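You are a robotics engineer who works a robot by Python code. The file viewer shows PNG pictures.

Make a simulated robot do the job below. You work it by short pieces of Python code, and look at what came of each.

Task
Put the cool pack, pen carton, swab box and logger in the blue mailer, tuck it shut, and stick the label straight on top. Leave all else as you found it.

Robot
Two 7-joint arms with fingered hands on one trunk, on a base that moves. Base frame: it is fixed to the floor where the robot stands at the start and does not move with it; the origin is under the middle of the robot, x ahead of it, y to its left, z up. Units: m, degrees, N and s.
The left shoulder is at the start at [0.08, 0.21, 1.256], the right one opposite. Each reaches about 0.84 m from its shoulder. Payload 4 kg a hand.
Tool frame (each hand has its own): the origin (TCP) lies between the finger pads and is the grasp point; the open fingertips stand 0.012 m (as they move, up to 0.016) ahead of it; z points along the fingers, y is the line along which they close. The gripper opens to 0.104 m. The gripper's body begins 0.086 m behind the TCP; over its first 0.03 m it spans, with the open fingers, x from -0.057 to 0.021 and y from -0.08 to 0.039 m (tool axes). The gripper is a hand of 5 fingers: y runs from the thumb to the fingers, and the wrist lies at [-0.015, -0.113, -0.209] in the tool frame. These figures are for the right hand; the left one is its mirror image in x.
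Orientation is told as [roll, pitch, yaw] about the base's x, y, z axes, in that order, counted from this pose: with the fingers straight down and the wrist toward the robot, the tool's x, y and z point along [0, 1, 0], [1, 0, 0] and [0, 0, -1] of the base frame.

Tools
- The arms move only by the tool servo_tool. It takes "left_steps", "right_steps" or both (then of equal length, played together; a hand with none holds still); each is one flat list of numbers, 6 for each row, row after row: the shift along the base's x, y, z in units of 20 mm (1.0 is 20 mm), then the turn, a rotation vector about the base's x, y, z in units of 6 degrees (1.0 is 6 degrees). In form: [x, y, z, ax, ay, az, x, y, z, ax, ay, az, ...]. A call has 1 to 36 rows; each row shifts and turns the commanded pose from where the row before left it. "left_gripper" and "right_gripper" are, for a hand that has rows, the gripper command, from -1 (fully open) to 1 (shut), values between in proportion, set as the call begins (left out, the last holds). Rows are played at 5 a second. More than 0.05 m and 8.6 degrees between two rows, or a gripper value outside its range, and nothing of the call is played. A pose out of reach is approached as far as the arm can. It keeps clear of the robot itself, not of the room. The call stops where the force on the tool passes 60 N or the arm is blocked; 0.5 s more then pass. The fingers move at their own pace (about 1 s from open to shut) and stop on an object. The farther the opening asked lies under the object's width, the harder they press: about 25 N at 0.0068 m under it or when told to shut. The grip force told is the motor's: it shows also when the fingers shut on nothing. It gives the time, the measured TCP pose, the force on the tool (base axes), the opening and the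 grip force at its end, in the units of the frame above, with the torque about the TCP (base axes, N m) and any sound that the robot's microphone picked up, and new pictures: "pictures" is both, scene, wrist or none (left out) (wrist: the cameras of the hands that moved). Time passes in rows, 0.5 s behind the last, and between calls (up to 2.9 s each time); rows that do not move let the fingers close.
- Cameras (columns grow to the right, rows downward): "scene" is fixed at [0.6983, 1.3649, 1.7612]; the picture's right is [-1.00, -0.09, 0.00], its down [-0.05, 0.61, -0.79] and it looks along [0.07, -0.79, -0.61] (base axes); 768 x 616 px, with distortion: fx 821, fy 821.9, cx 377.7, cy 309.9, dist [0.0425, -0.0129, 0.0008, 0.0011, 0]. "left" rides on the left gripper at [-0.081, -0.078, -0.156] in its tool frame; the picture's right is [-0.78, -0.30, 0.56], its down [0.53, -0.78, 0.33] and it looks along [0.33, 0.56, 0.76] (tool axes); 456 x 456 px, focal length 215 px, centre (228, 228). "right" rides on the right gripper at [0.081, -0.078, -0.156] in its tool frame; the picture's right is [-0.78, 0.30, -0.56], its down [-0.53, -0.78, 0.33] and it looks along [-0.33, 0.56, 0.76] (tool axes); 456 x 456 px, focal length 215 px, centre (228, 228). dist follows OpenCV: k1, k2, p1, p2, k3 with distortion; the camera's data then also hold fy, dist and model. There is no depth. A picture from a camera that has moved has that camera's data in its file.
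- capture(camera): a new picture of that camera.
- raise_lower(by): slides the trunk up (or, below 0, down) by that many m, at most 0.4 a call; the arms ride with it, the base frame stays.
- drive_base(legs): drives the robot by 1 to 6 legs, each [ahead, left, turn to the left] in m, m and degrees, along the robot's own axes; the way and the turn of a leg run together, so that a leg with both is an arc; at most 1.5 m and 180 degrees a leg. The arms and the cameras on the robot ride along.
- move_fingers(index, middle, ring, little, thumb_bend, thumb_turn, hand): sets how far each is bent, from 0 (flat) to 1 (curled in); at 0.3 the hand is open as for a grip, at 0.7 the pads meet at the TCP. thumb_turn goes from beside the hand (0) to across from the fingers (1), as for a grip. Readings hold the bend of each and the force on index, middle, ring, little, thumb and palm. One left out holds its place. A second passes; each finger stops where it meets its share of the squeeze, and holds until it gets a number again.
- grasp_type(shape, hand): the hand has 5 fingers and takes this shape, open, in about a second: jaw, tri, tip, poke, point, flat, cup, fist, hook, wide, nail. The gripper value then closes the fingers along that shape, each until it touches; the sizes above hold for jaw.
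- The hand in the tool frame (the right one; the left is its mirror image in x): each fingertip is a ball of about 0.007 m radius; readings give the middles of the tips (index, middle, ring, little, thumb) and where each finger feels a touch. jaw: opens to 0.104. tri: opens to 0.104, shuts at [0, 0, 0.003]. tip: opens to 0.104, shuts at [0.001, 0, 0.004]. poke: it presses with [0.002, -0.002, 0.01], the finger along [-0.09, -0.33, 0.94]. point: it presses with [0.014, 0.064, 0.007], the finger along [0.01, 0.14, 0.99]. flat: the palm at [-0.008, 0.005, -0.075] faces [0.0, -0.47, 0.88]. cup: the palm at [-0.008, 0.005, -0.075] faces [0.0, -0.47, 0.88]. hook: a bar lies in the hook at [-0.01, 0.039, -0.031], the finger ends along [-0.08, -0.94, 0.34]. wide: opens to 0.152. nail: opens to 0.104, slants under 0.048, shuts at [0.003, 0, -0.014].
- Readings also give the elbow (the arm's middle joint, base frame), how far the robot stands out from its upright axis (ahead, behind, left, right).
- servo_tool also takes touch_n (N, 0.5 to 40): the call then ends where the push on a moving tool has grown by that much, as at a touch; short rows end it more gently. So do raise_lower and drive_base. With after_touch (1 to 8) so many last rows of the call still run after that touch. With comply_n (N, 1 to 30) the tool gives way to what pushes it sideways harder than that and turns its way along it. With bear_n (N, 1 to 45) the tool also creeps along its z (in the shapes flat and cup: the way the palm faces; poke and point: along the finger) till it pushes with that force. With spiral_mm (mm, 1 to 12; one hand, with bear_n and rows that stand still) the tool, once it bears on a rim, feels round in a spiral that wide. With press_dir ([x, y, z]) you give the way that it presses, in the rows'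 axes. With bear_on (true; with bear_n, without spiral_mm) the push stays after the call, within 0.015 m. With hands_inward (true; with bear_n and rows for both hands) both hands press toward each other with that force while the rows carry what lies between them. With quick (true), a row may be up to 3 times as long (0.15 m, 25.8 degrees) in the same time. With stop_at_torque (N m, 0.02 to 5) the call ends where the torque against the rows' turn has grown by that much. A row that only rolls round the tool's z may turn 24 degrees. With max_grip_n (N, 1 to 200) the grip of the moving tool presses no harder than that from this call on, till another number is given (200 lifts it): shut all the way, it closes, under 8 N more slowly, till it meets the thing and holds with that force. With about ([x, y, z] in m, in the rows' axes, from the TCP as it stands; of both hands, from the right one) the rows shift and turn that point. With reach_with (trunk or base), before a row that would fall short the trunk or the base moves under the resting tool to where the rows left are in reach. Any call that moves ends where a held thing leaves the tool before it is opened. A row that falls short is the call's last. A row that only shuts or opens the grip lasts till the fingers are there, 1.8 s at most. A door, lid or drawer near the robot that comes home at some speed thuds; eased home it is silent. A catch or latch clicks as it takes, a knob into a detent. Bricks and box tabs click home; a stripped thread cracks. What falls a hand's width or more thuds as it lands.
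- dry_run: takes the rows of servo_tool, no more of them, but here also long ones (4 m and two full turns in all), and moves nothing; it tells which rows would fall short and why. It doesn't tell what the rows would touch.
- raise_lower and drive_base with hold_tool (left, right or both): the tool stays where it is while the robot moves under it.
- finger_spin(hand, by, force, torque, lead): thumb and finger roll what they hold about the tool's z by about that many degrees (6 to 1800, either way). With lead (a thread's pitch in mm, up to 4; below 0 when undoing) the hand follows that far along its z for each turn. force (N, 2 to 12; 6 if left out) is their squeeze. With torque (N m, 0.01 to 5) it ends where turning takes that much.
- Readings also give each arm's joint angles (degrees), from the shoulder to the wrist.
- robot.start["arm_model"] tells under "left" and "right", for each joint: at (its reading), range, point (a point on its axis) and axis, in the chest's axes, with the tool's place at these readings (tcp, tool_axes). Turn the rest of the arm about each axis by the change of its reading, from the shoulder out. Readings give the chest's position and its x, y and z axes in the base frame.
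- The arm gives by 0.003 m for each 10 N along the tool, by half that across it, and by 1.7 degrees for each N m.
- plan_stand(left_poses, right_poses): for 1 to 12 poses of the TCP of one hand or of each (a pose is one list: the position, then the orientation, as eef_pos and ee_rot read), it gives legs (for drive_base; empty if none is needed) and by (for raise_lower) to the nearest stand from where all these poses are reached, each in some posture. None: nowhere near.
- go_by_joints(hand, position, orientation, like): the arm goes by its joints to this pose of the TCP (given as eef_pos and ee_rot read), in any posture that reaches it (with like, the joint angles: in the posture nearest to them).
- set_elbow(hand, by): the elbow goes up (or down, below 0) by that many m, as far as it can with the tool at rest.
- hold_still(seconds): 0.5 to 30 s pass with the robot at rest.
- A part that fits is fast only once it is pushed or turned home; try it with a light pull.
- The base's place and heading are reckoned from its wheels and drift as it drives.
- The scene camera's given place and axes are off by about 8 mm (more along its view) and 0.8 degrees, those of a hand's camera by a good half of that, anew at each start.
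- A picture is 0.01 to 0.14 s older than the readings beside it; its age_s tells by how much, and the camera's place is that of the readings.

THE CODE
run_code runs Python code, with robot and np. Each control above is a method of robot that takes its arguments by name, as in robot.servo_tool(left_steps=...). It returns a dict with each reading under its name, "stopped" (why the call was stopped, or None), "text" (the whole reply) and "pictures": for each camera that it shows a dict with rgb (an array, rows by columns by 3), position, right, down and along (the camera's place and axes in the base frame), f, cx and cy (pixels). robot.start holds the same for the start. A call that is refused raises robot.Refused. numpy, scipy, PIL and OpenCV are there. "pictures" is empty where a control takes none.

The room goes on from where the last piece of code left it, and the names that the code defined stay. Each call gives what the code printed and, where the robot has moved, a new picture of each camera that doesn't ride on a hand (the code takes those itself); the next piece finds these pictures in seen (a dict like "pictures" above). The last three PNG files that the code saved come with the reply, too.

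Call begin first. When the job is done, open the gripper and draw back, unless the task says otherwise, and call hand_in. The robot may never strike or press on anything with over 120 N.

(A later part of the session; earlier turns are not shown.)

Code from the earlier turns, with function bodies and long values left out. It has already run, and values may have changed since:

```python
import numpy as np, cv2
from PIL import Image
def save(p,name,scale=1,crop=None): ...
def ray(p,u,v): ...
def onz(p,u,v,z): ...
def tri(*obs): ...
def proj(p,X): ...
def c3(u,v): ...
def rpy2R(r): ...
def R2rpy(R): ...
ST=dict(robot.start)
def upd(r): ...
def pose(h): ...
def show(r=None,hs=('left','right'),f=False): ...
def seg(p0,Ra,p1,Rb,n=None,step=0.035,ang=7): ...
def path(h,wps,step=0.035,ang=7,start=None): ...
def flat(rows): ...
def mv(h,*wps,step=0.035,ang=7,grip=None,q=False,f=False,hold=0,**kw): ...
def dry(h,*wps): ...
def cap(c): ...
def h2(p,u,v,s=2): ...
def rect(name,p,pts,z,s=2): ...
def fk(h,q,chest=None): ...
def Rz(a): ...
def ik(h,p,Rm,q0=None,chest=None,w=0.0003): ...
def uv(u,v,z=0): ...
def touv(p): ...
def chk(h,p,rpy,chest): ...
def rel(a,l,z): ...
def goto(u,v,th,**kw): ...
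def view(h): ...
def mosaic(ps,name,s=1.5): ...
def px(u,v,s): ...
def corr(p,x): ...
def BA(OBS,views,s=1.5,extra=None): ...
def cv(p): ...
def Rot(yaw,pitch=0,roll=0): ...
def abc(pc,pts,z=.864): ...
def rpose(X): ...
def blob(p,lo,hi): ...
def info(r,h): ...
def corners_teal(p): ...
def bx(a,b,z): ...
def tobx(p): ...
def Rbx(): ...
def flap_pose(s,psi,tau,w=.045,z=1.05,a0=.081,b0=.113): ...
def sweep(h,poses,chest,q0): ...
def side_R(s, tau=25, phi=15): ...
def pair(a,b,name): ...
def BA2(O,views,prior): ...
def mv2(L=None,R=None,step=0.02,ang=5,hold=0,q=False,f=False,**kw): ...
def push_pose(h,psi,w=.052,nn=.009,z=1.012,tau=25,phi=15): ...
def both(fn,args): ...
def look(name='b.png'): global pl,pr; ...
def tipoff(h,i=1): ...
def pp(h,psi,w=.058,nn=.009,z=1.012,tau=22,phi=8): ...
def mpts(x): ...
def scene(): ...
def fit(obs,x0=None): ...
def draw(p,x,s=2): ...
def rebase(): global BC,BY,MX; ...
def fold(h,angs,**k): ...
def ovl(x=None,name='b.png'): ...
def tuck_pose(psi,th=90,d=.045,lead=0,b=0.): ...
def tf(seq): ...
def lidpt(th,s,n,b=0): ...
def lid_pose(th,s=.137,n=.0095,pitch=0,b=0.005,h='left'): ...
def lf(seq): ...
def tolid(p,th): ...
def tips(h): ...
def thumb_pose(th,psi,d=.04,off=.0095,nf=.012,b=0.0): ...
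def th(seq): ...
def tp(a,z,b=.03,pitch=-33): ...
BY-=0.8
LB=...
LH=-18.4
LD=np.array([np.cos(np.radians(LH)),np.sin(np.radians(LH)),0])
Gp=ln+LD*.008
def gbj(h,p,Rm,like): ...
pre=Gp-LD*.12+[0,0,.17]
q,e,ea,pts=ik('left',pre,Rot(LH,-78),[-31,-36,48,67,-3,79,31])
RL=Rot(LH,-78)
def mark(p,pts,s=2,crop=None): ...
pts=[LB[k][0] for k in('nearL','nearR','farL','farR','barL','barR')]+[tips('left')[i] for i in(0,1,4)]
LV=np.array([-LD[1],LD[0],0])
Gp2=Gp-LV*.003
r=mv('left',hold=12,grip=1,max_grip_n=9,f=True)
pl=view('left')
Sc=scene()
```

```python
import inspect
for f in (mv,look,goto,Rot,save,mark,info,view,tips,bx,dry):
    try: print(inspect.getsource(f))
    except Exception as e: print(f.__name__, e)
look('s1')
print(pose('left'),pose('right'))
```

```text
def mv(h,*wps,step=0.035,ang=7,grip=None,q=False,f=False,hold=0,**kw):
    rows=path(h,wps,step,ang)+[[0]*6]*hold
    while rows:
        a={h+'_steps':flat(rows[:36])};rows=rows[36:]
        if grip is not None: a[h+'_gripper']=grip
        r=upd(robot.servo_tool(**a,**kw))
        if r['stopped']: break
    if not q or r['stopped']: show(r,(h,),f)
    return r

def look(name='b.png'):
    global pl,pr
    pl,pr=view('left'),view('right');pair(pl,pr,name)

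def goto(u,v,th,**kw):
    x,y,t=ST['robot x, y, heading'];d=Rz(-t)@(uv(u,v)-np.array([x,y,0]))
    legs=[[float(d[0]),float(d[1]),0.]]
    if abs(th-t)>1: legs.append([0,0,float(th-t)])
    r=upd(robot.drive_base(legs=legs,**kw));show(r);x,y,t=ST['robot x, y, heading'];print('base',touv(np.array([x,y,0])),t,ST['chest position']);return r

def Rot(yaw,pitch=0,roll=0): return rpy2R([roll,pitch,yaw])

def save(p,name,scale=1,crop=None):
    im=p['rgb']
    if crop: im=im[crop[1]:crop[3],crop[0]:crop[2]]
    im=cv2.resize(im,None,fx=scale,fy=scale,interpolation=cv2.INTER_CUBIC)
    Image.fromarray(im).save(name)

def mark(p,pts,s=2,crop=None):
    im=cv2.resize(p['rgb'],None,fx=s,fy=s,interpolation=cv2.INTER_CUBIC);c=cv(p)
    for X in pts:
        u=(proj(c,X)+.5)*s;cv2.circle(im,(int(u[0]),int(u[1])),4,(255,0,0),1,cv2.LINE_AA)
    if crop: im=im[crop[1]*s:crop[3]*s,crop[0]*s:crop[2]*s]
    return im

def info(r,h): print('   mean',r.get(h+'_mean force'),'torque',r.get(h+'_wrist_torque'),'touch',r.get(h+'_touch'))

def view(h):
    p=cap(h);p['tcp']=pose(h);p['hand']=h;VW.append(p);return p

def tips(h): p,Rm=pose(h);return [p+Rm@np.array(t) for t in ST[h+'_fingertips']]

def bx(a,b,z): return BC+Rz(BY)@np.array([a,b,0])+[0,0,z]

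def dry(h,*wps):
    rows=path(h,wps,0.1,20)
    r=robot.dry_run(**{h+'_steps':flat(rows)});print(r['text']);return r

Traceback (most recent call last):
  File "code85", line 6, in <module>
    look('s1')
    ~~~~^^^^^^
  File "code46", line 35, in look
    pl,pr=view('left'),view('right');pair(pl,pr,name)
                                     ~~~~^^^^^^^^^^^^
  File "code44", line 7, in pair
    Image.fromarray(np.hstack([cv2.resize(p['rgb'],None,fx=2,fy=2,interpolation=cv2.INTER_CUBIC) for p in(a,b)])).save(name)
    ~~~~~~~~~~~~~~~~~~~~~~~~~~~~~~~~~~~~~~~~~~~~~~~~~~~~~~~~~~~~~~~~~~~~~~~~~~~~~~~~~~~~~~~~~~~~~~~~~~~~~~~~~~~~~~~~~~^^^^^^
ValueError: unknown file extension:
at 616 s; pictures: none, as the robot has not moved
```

```python
look('s1.png')
print(pose('left'),pose('right'))
s=scene(); save(s,'sc.png',2)
print({k:v for k,v in ST.items() if 'left' in k})
```

```text
(array([0.7151, 0.7731, 0.9208]), array([[ 0.3138,  0.2012,  0.9279],
       [ 0.9495, -0.0646, -0.3071],
       [-0.0018,  0.9774, -0.2113]])) (array([0.6184, 0.1255, 1.0498]), array([[-0.4267,  0.8207,  0.38  ],
       [ 0.9044,  0.3879,  0.1777],
       [-0.0016,  0.4195, -0.9078]]))
{'left_eef_pos': [0.7151, 0.7731, 0.9208], 'left_ee_rot': [-0.5, -77.8, -17.8], 'left_contact_force': [0.5, -0.2, 2.3], 'left_wrist_torque': [0.0, -0.01, 0.01], 'left_grip_width': 0.0055, 'left_grip_force': 8.6, 'left_shape': 'tri', 'left_bend': [0.68, 0.68, 1.0, 1.0, 0.73, 1.0], 'left_finger forces': [3.6, 3.4, 0.0, 0.1, 4.4, 0.0], 'left_fingertips': [[-0.0081, 0.0112, 0.0024], [0.0092, 0.0112, 0.0025], [0.0253, -0.0048, -0.0647], [0.0373, -0.006, -0.0698], [-0.0002, -0.0018, 0.0004]], 'left_joint angles': [-36.3, -28.4, 54.8, 65.7, -8.6, 73.2, 32.6], 'left_elbow': [0.2685, 0.7755, 1.0236], 'trunk travel left (down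, up)': [-0.657, 0.183], "left joints allow a turn about the tool's z of": [200.0, -100.0], 'left_mean force': [0.59, -0.17, 1.76], 'left hand out of reach, approached as far as the arm can': "row 8 (row 8: the arm would meet the robot's body; short by 0.016 m and 1.0 degrees)", 'left_touch': [[-0.0087, 0.0055, 0.004], [0.0089, 0.0063, 0.004], None, None, [-0.0014, 0.0046, 0.0001]], 'left_still pressing with': 10, 'stopped in row 7 (left hand)': "the force on the tool changed by as much as was asked; the commanded pose now lies on the row's line, as far along as the tool got"}
at 620 s; pictures: s1.png, sc.png
```

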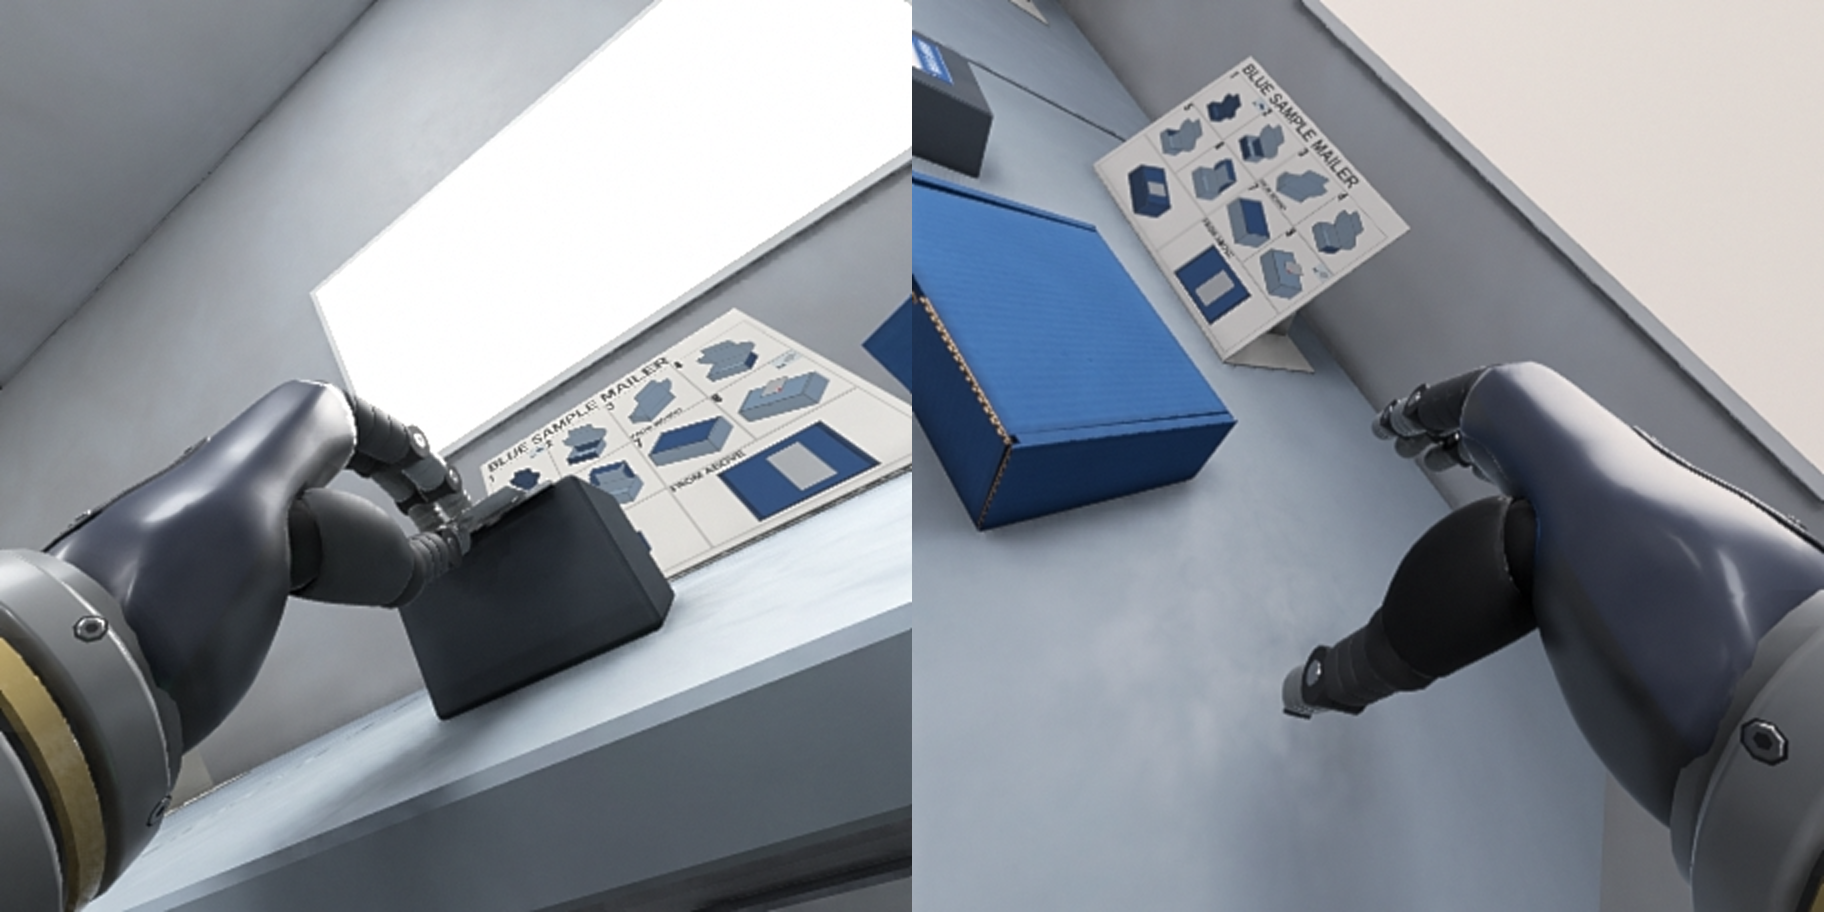

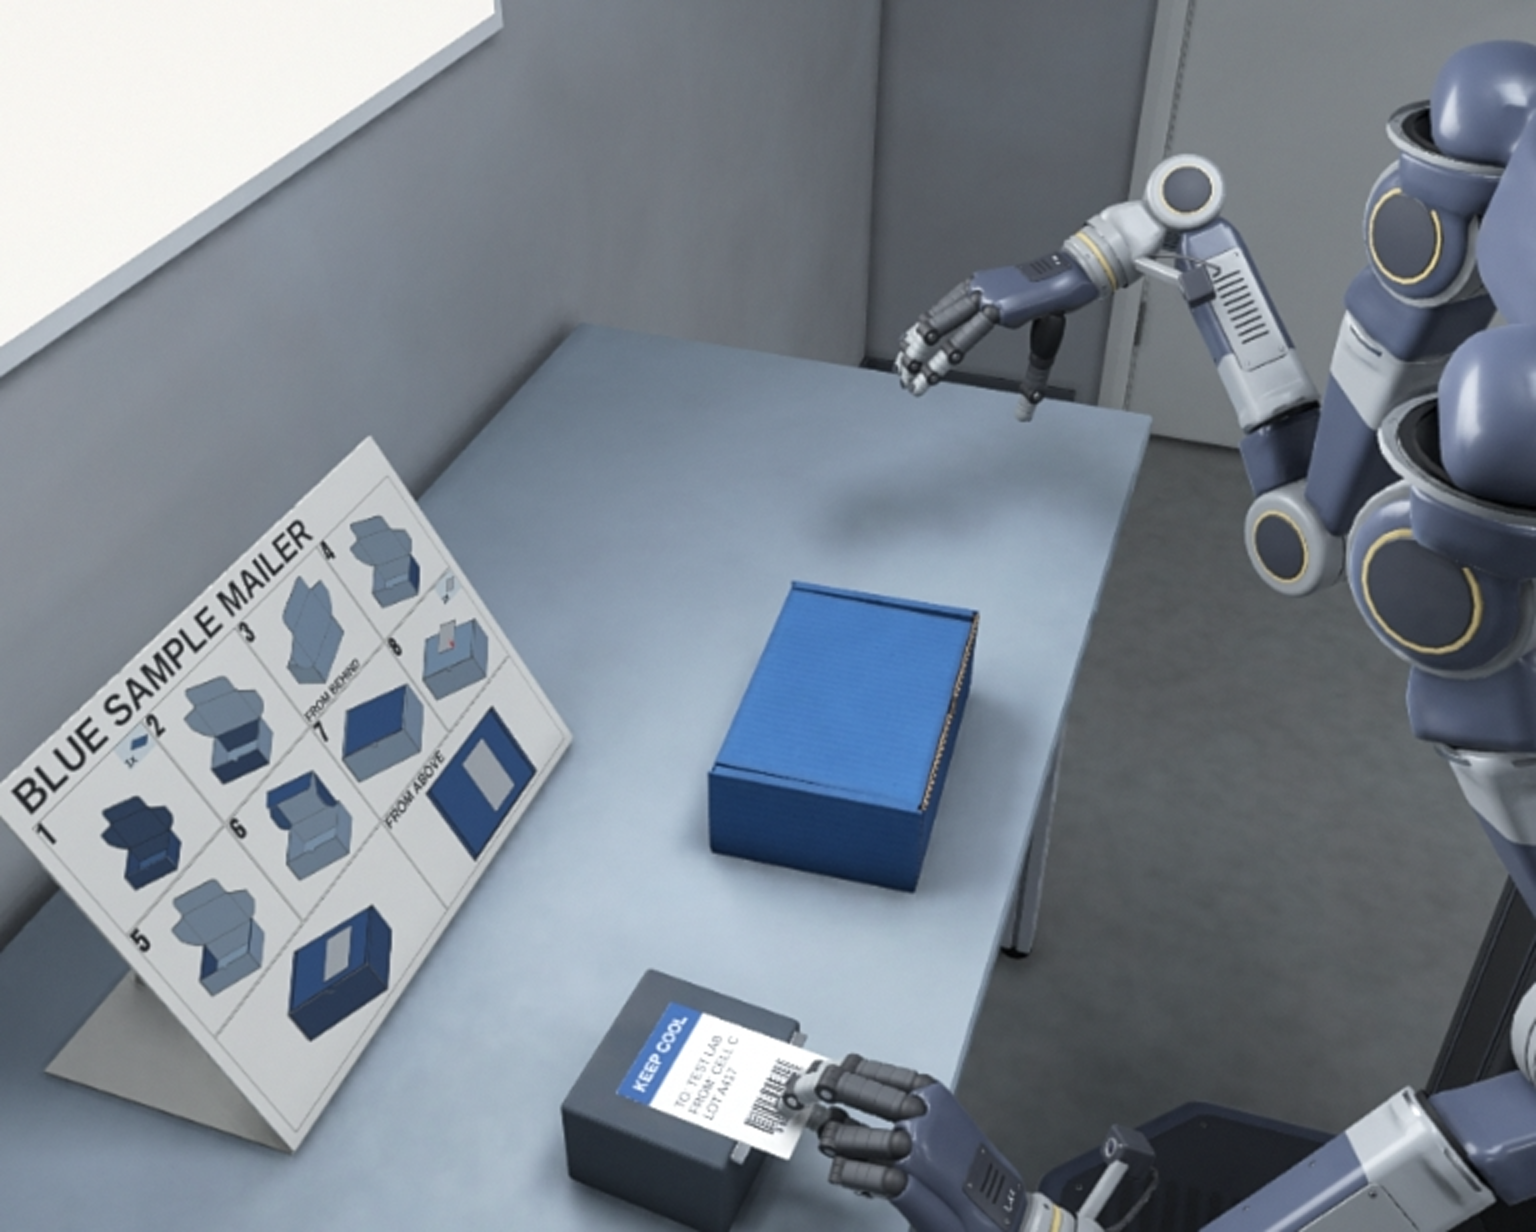

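```python
s0=s
p,Rm=pose('left');print(LD,LV)
LD3=np.array([LD[0],LD[1],0.])
r=mv('left',(p-LD3*0.012+[0,0,0.004],Rm),step=0.003,touch_n=4,hold=2,f=True);info(r,'left');print(r['text'])
s=scene();pl=view('left')
im=np.hstack([cv2.resize(x['rgb'][440:616,250:500],None,fx=4,fy=4,interpolation=cv2.INTER_CUBIC) for x in (s0,s)]);Image.fromarray(im).save('a.png')
save(pl,'l.png',2)
```

```text
[ 0.9489 -0.3156  0.    ] [0.3156 0.9489 0.    ]
STOPPED: stopped in row 3 (left hand): the force on the tool changed by as much as was asked; the commanded pose now lies on the row's line, as far along as the tool got
  | left joints allow a turn about the tool's z of: [200.0, -100.0]
  | stopped in row 3 (left hand): the force on the tool changed by as much as was asked; the commanded pose now lies on the row's line, as far along as the tool got
left pos [0.7122, 0.7748, 0.9231] rot [-0.6, -77.8, -17.8] F [-0.4, 1.2, 2.9] w 0.0036 gf 8.6 elb [0.2664, 0.7753, 1.0253] q [-35.8, -28.7, 54.3, 66.0, -8.5, 73.3, 32.6]
   ff [4.3, 3.1, 0.0, 0.0, 4.7, 0.0] bend [0.68, 0.68, 1.0, 1.0, 0.72, 1.0] tips [[-0.0088, 0.0101, 0.0039], [0.0093, 0.0103, 0.0036], [0.0253, -0.0048, -0.0647], [0.0373, -0.006, -0.0698], [-0.0003, -0.0018, 0.0011]]
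   mean None torque [-0.03, -0.01, -0.03] touch [[-0.0087, 0.0052, 0.0054], [0.0093, 0.0053, 0.0041], None, None, [-0.0002, 0.004, -0.0003]]
time_s: 622.7
left_eef_pos: [0.7122, 0.7748, 0.9231]
left_ee_rot: [-0.6, -77.8, -17.8]
left_contact_force: [-0.4, 1.2, 2.9]
left_wrist_torque: [-0.03, -0.01, -0.03]
left_grip_width: 0.0036
left_grip_force: 8.6
left_shape: tri
left_bend: [0.68, 0.68, 1.0, 1.0, 0.72, 1.0]
left_finger forces: [4.3, 3.1, 0.0, 0.0, 4.7, 0.0]
left_fingertips: [[-0.0088, 0.0101, 0.0039], [0.0093, 0.0103, 0.0036], [0.0253, -0.0048, -0.0647], [0.0373, -0.006, -0.0698], [-0.0003, -0.0018, 0.0011]]
left_touch: [[-0.0087, 0.0052, 0.0054], [0.0093, 0.0053, 0.0041], -, -, [-0.0002, 0.004, -0.0003]]
left_joint angles: [-35.8, -28.7, 54.3, 66.0, -8.5, 73.3, 32.6]
left_elbow: [0.2664, 0.7753, 1.0253]
right_eef_pos: [0.6182, 0.1258, 1.0499]
right_ee_rot: [-0.1, -24.8, 25.3]
right_contact_force: [0.6, -0.5, 0.0]
right_wrist_torque: [0.0, 0.01, -0.02]
right_grip_width: 0.0945
right_grip_force: 0.1
right_shape: jaw
right_bend: [0.3, 0.3, 0.3, 0.3, 0.35, 0.97]
right_finger forces: [0.0, 0.1, 0.0, 0.0, 0.1, 0.0]
right_fingertips: [[0.0057, 0.0585, 0.0035], [-0.0114, 0.0589, 0.0041], [-0.0276, 0.0603, 0.0002], [-0.0438, 0.0567, -0.0184], [-0.0001, -0.0587, 0.0011]]
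right_joint angles: [47.2, 14.4, -3.0, 114.8, 63.1, -100.6, -51.3]
right_elbow: [0.3241, 0.2134, 0.9877]
left joints allow a turn about the tool's z of: [200.0, -100.0]
trunk travel left (down, up): [-0.658, 0.182]
robot x, y, heading: [0.2594, 0.4838, -11.8]
stands out: [0.493, 0.27, 0.469, 0.463]
chest position: [0.2625, 0.4826, 1.2828]
chest axes: [[0.9794, -0.2021, -0.0009], [0.2021, 0.9794, -0.0001], [0.0009, -0.0001, 1.0]]
stopped in row 3 (left hand): the force on the tool changed by as much as was asked; the commanded pose now lies on the row's line, as far along as the tool got
at 623 s; pictures: scene, a.png, l.png
```

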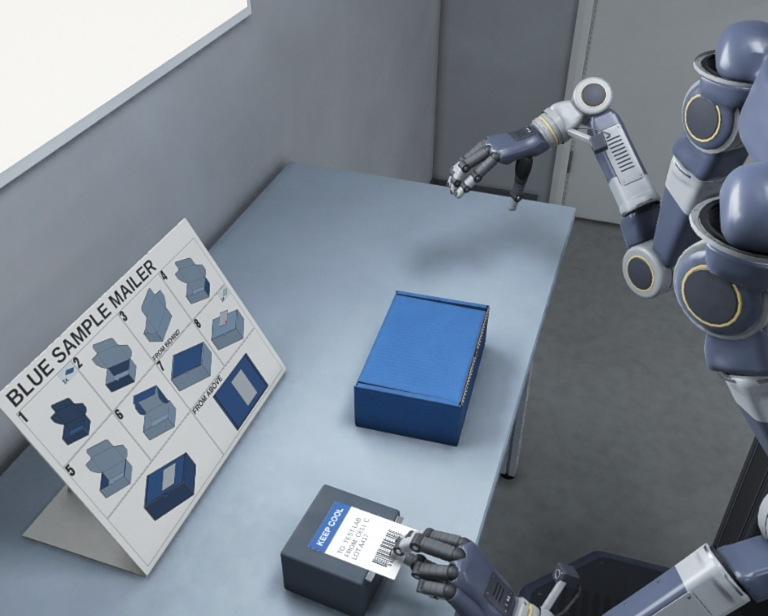

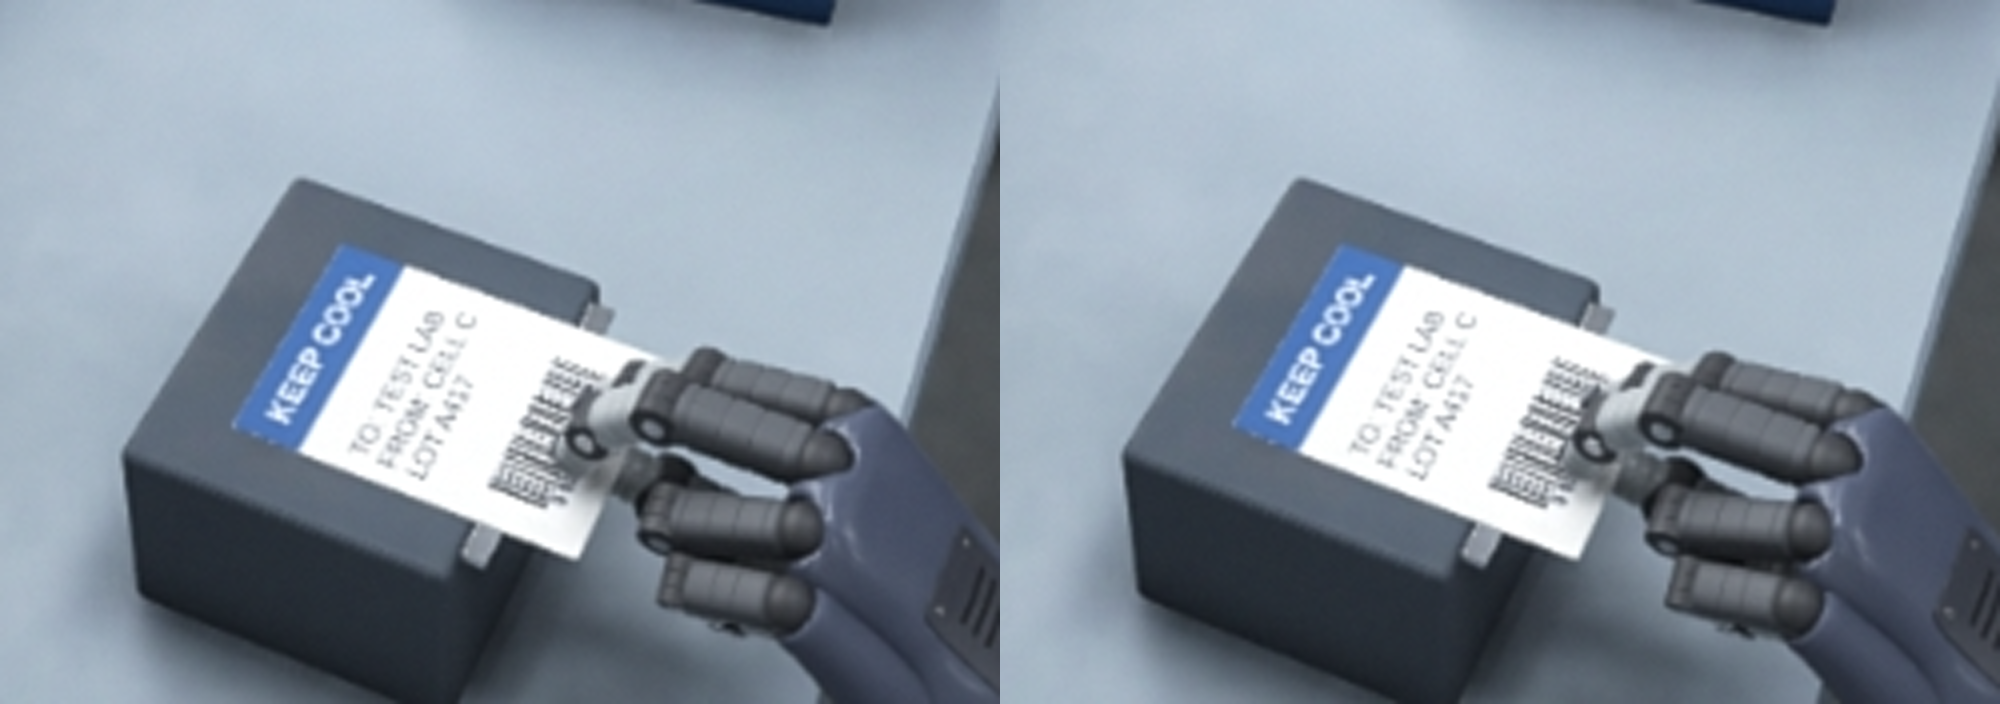

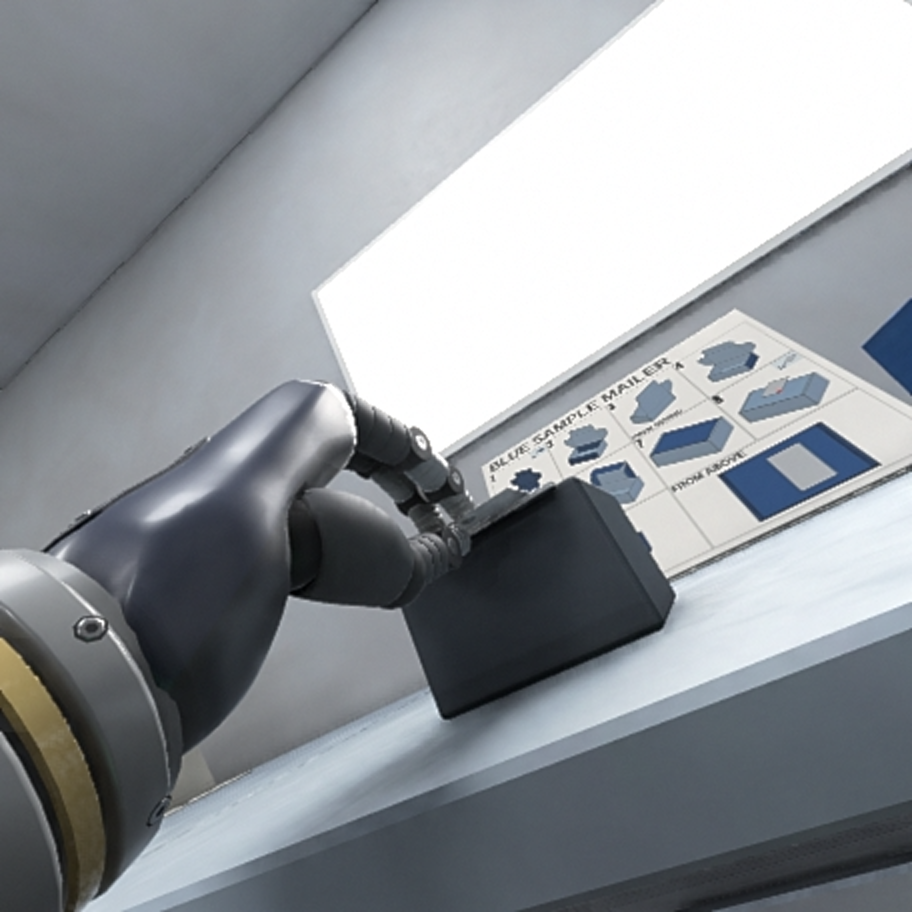

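```python
r=upd(robot.hold_still(seconds=1.5));show(r,('left',),True);info(r,'left')
print(tips('left'))
```

```text
left pos [0.7124, 0.7747, 0.9231] rot [-0.7, -77.8, -17.7] F [0.7, 1.5, 3.1] w 0.0044 gf 9.1 elb [0.2664, 0.7753, 1.0253] q [-35.8, -28.7, 54.3, 66.0, -8.5, 73.3, 32.6]
   ff [4.4, 3.0, 0.0, 0.0, 4.7, 0.1] bend [0.69, 0.68, 1.0, 1.0, 0.73, 1.0] tips [[-0.0088, 0.0096, 0.0033], [0.0093, 0.0103, 0.0036], [0.0253, -0.0048, -0.0647], [0.0373, -0.006, -0.0698], [-0.0003, -0.0018, 0.0011]]
   mean [0.49, 0.42, 2.54] torque [-0.02, -0.01, 0.0] touch [[-0.0091, 0.0048, 0.0037], [0.009, 0.0053, 0.0043], None, None, [-0.0003, 0.0026, 0.0]]
[array([0.7146, 0.7647, 0.9318]), array([0.7207, 0.7818, 0.9324]), array([0.6594, 0.819 , 0.932 ]), array([0.6582, 0.832 , 0.9319]), array([0.713 , 0.7742, 0.9211])]
at 626 s; pictures: scene
```

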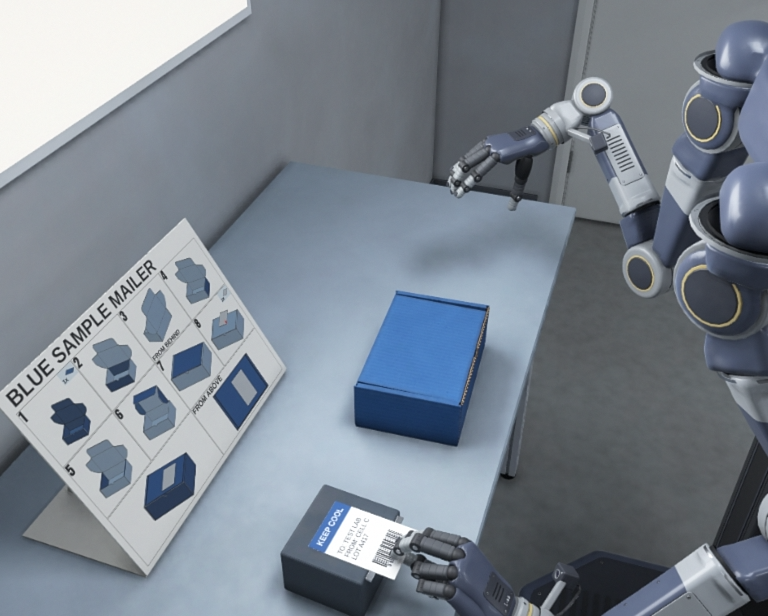

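```python
def crop_s(x,c=(250,440,500,616),k=4): return cv2.resize(x['rgb'][c[1]:c[3],c[0]:c[2]],None,fx=k,fy=k,interpolation=cv2.INTER_CUBIC)
for i in range(3):
    r=upd(robot.servo_tool(left_steps=[0,0,0.15,0,0,0]+[0]*18))
    print(r['left_eef_pos'],r.get('left_mean force'),r['left_finger forces'],np.round(np.array(tips('left'))[[0,1,4],2],4),r['stopped'],r.get('sound'))
    if r['left_mean force'][2]<-3: break
s=scene();pl=view('left')
Image.fromarray(np.hstack([crop_s(s0),crop_s(s)])).save('a.png');save(pl,'l.png',4,(150,180,380,380))
```

```text
[0.7121, 0.774, 0.9233] [0.03, 0.01, -0.03] [3.3, 2.5, 0.0, 0.0, 5.6, 0.0] [0.9305 0.9316 0.9193] None None
[0.7138, 0.7745, 0.9265] [-0.06, -0.14, 0.28] [3.6, 2.4, 0.0, 0.1, 5.8, 0.0] [0.9337 0.9348 0.9225] None None
[0.7128, 0.7752, 0.9291] [0.18, -0.2, 0.05] [3.4, 2.5, 0.1, 0.0, 5.7, 0.1] [0.9363 0.9374 0.9251] None None
at 631 s; pictures: scene, a.png, l.png
```

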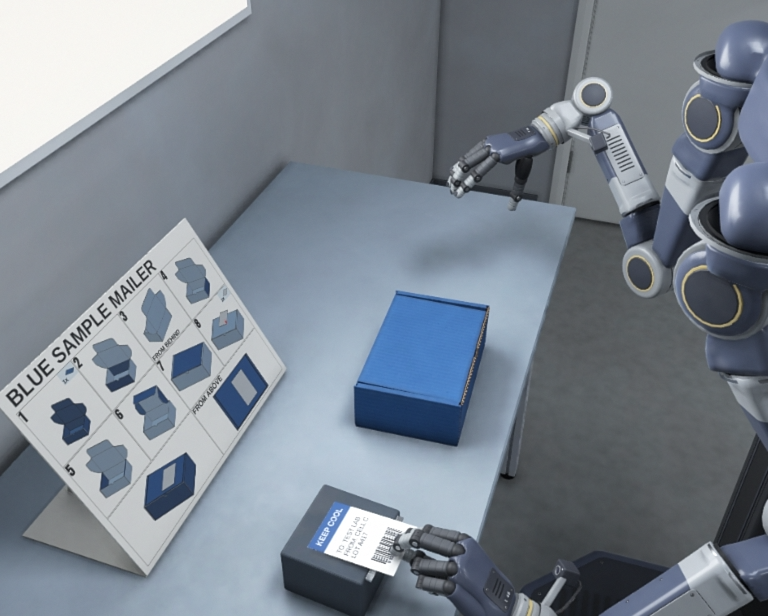

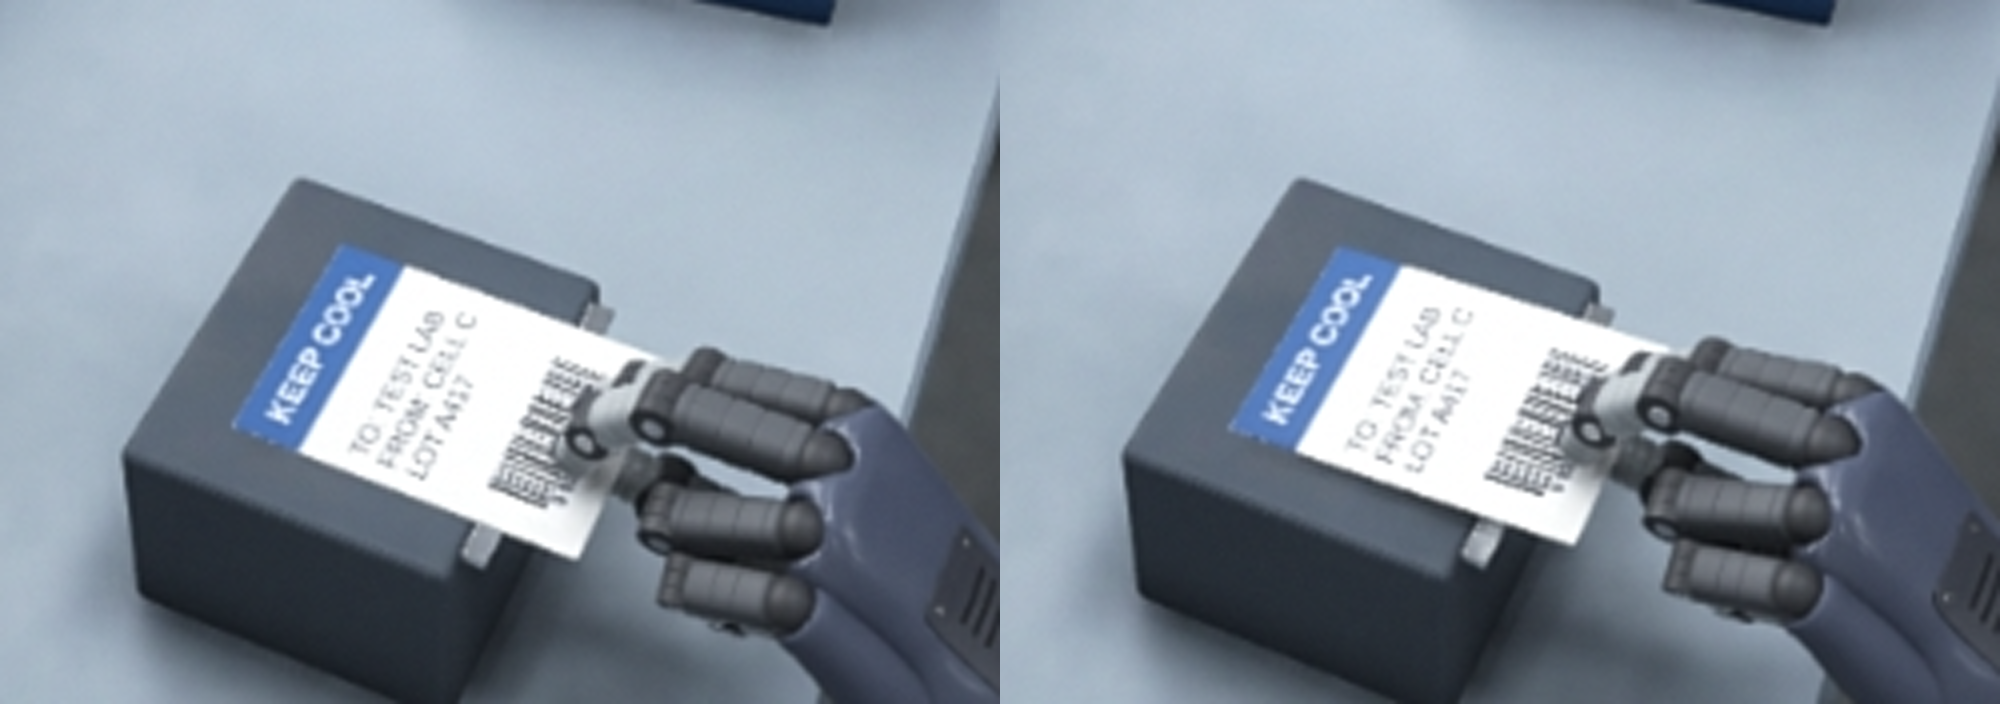

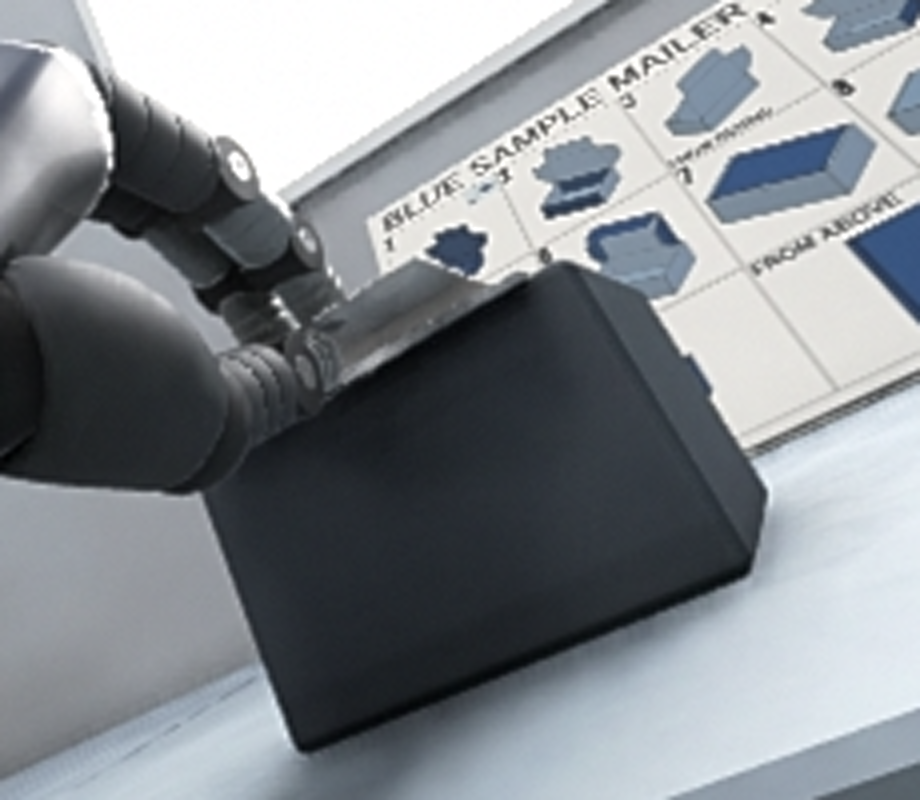

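```python
p,Rm=pose('left')
r=mv('left',(p+[0,0,0.02],Rm),step=0.003,hold=3,f=True);info(r,'left')
s=scene();pl=view('left')
Image.fromarray(np.hstack([crop_s(s0),crop_s(s)])).save('a.png');save(pl,'l.png',4,(150,180,380,380))
```

```text
| left joints allow a turn about the tool's z of: [210.0, -90.0]
left pos [0.7133, 0.7749, 0.9498] rot [-0.7, -77.7, -17.8] F [-0.8, -0.2, -0.7] w 0.0026 gf 9.3 elb [0.2531, 0.7792, 1.0324] q [-33.1, -31.7, 52.4, 73.6, -7.8, 68.7, 34.3]
   ff [3.4, 2.9, 0.1, 0.1, 6.3, 0.0] bend [0.69, 0.68, 1.0, 1.0, 0.71, 1.0] tips [[-0.0081, 0.0093, 0.003], [0.0093, 0.0102, 0.0043], [0.0253, -0.0048, -0.0647], [0.0373, -0.006, -0.0698], [0.0002, -0.0019, 0.0007]]
   mean [0.18, 0.1, 0.21] torque [0.0, 0.0, 0.0] touch [[-0.0085, 0.004, 0.0023], [0.0091, 0.0041, 0.0031], None, None, [0.0004, 0.0045, 0.0025]]
at 636 s; pictures: scene, a.png, l.png
```

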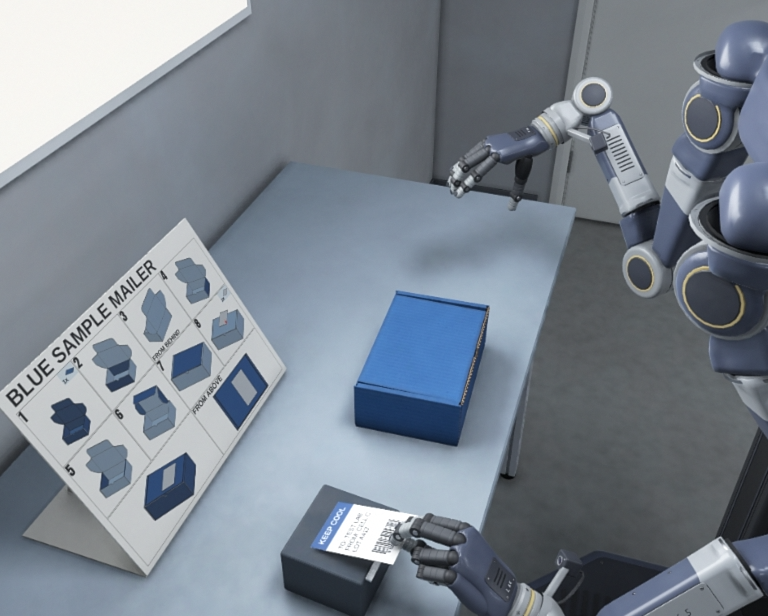

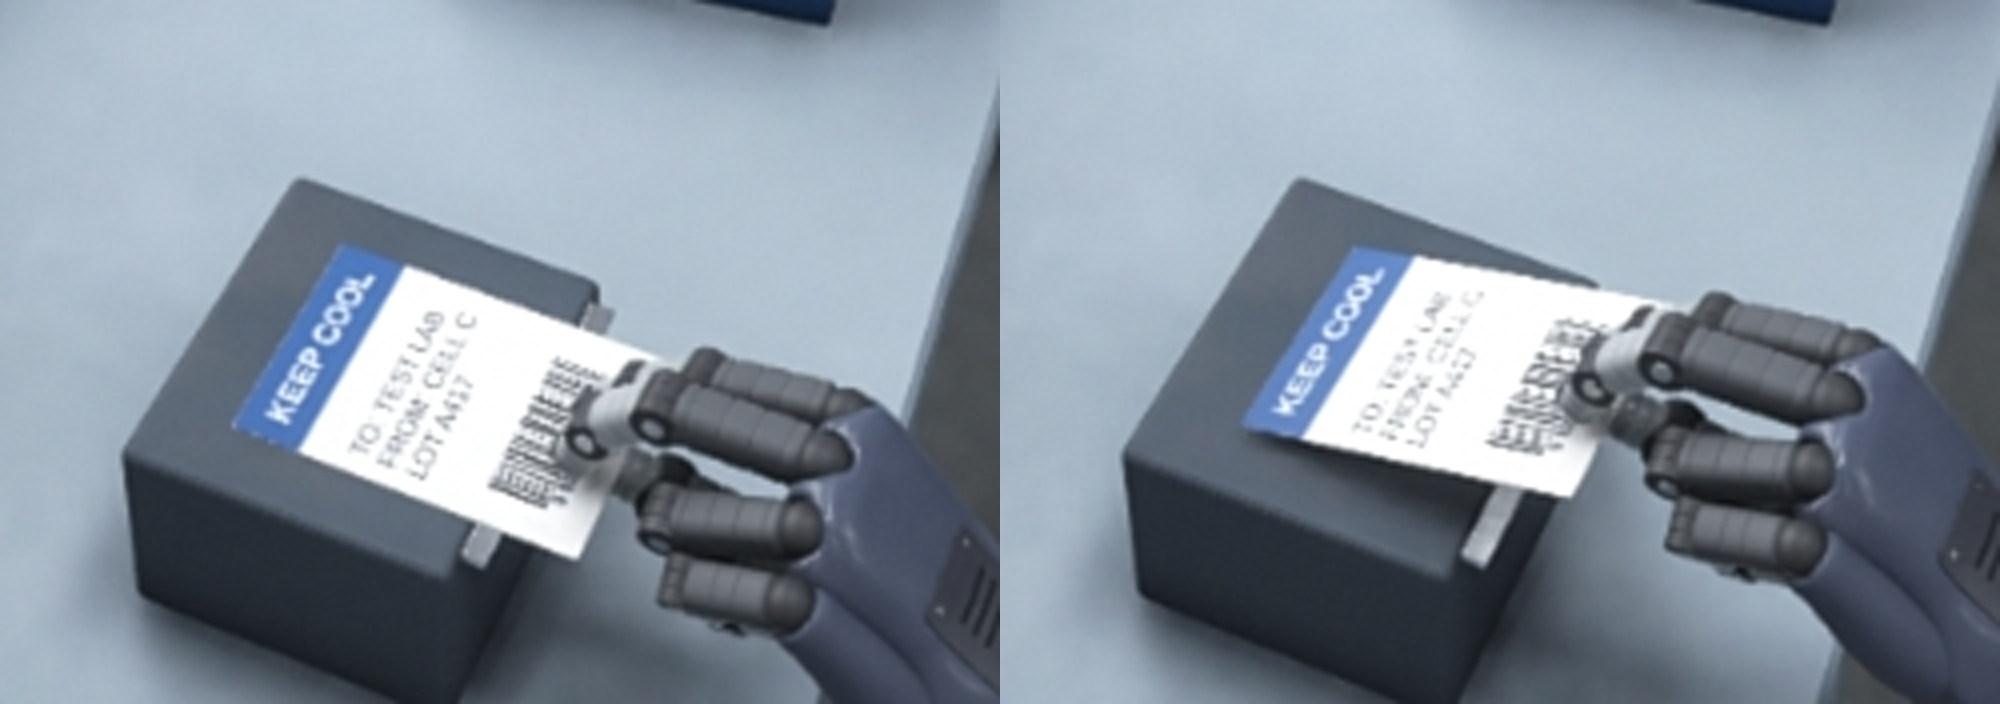

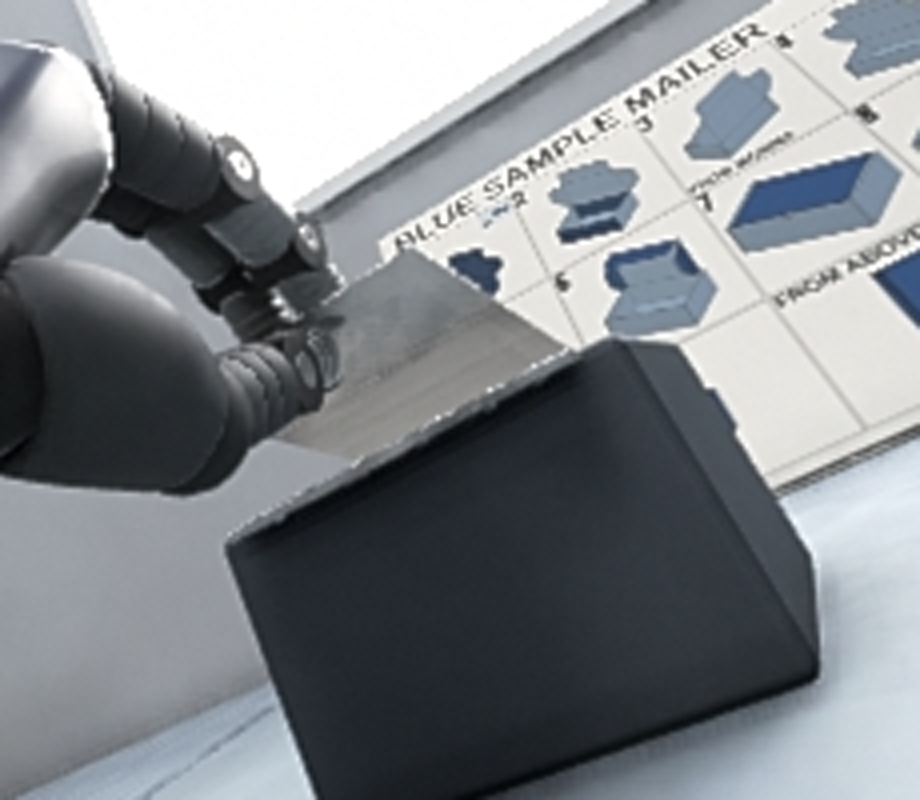

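```python
s1=s
p,Rm=pose('left')
r=mv('left',(p+[0,0,0.018],Rm),step=0.003,hold=3,f=True);info(r,'left')
s=scene();pl=view('left')
Image.fromarray(np.hstack([crop_s(s1),crop_s(s)])).save('a.png');save(pl,'l.png',4,(150,180,380,380))
```

```text
| left joints allow a turn about the tool's z of: [210.0, -90.0]
left pos [0.7136, 0.7756, 0.9699] rot [-0.6, -77.7, -17.8] F [-0.3, -0.4, 0.4] w 0.0033 gf 9.5 elb [0.2432, 0.7804, 1.0402] q [-31.7, -33.5, 51.7, 78.3, -7.4, 65.9, 35.5]
   ff [3.1, 2.9, 0.1, 0.0, 6.1, 0.0] bend [0.68, 0.69, 1.0, 1.0, 0.72, 1.0] tips [[-0.0082, 0.0103, 0.0037], [0.0086, 0.009, 0.0037], [0.0253, -0.0048, -0.0647], [0.0373, -0.006, -0.0698], [-0.0013, -0.0021, 0.0012]]
   mean [0.11, 0.01, -0.06] torque [0.03, 0.01, 0.0] touch [[-0.0077, 0.0037, 0.003], [0.0083, 0.0035, 0.0034], None, None, [-0.0005, 0.0042, 0.0015]]
at 640 s; pictures: scene, a.png, l.png
```

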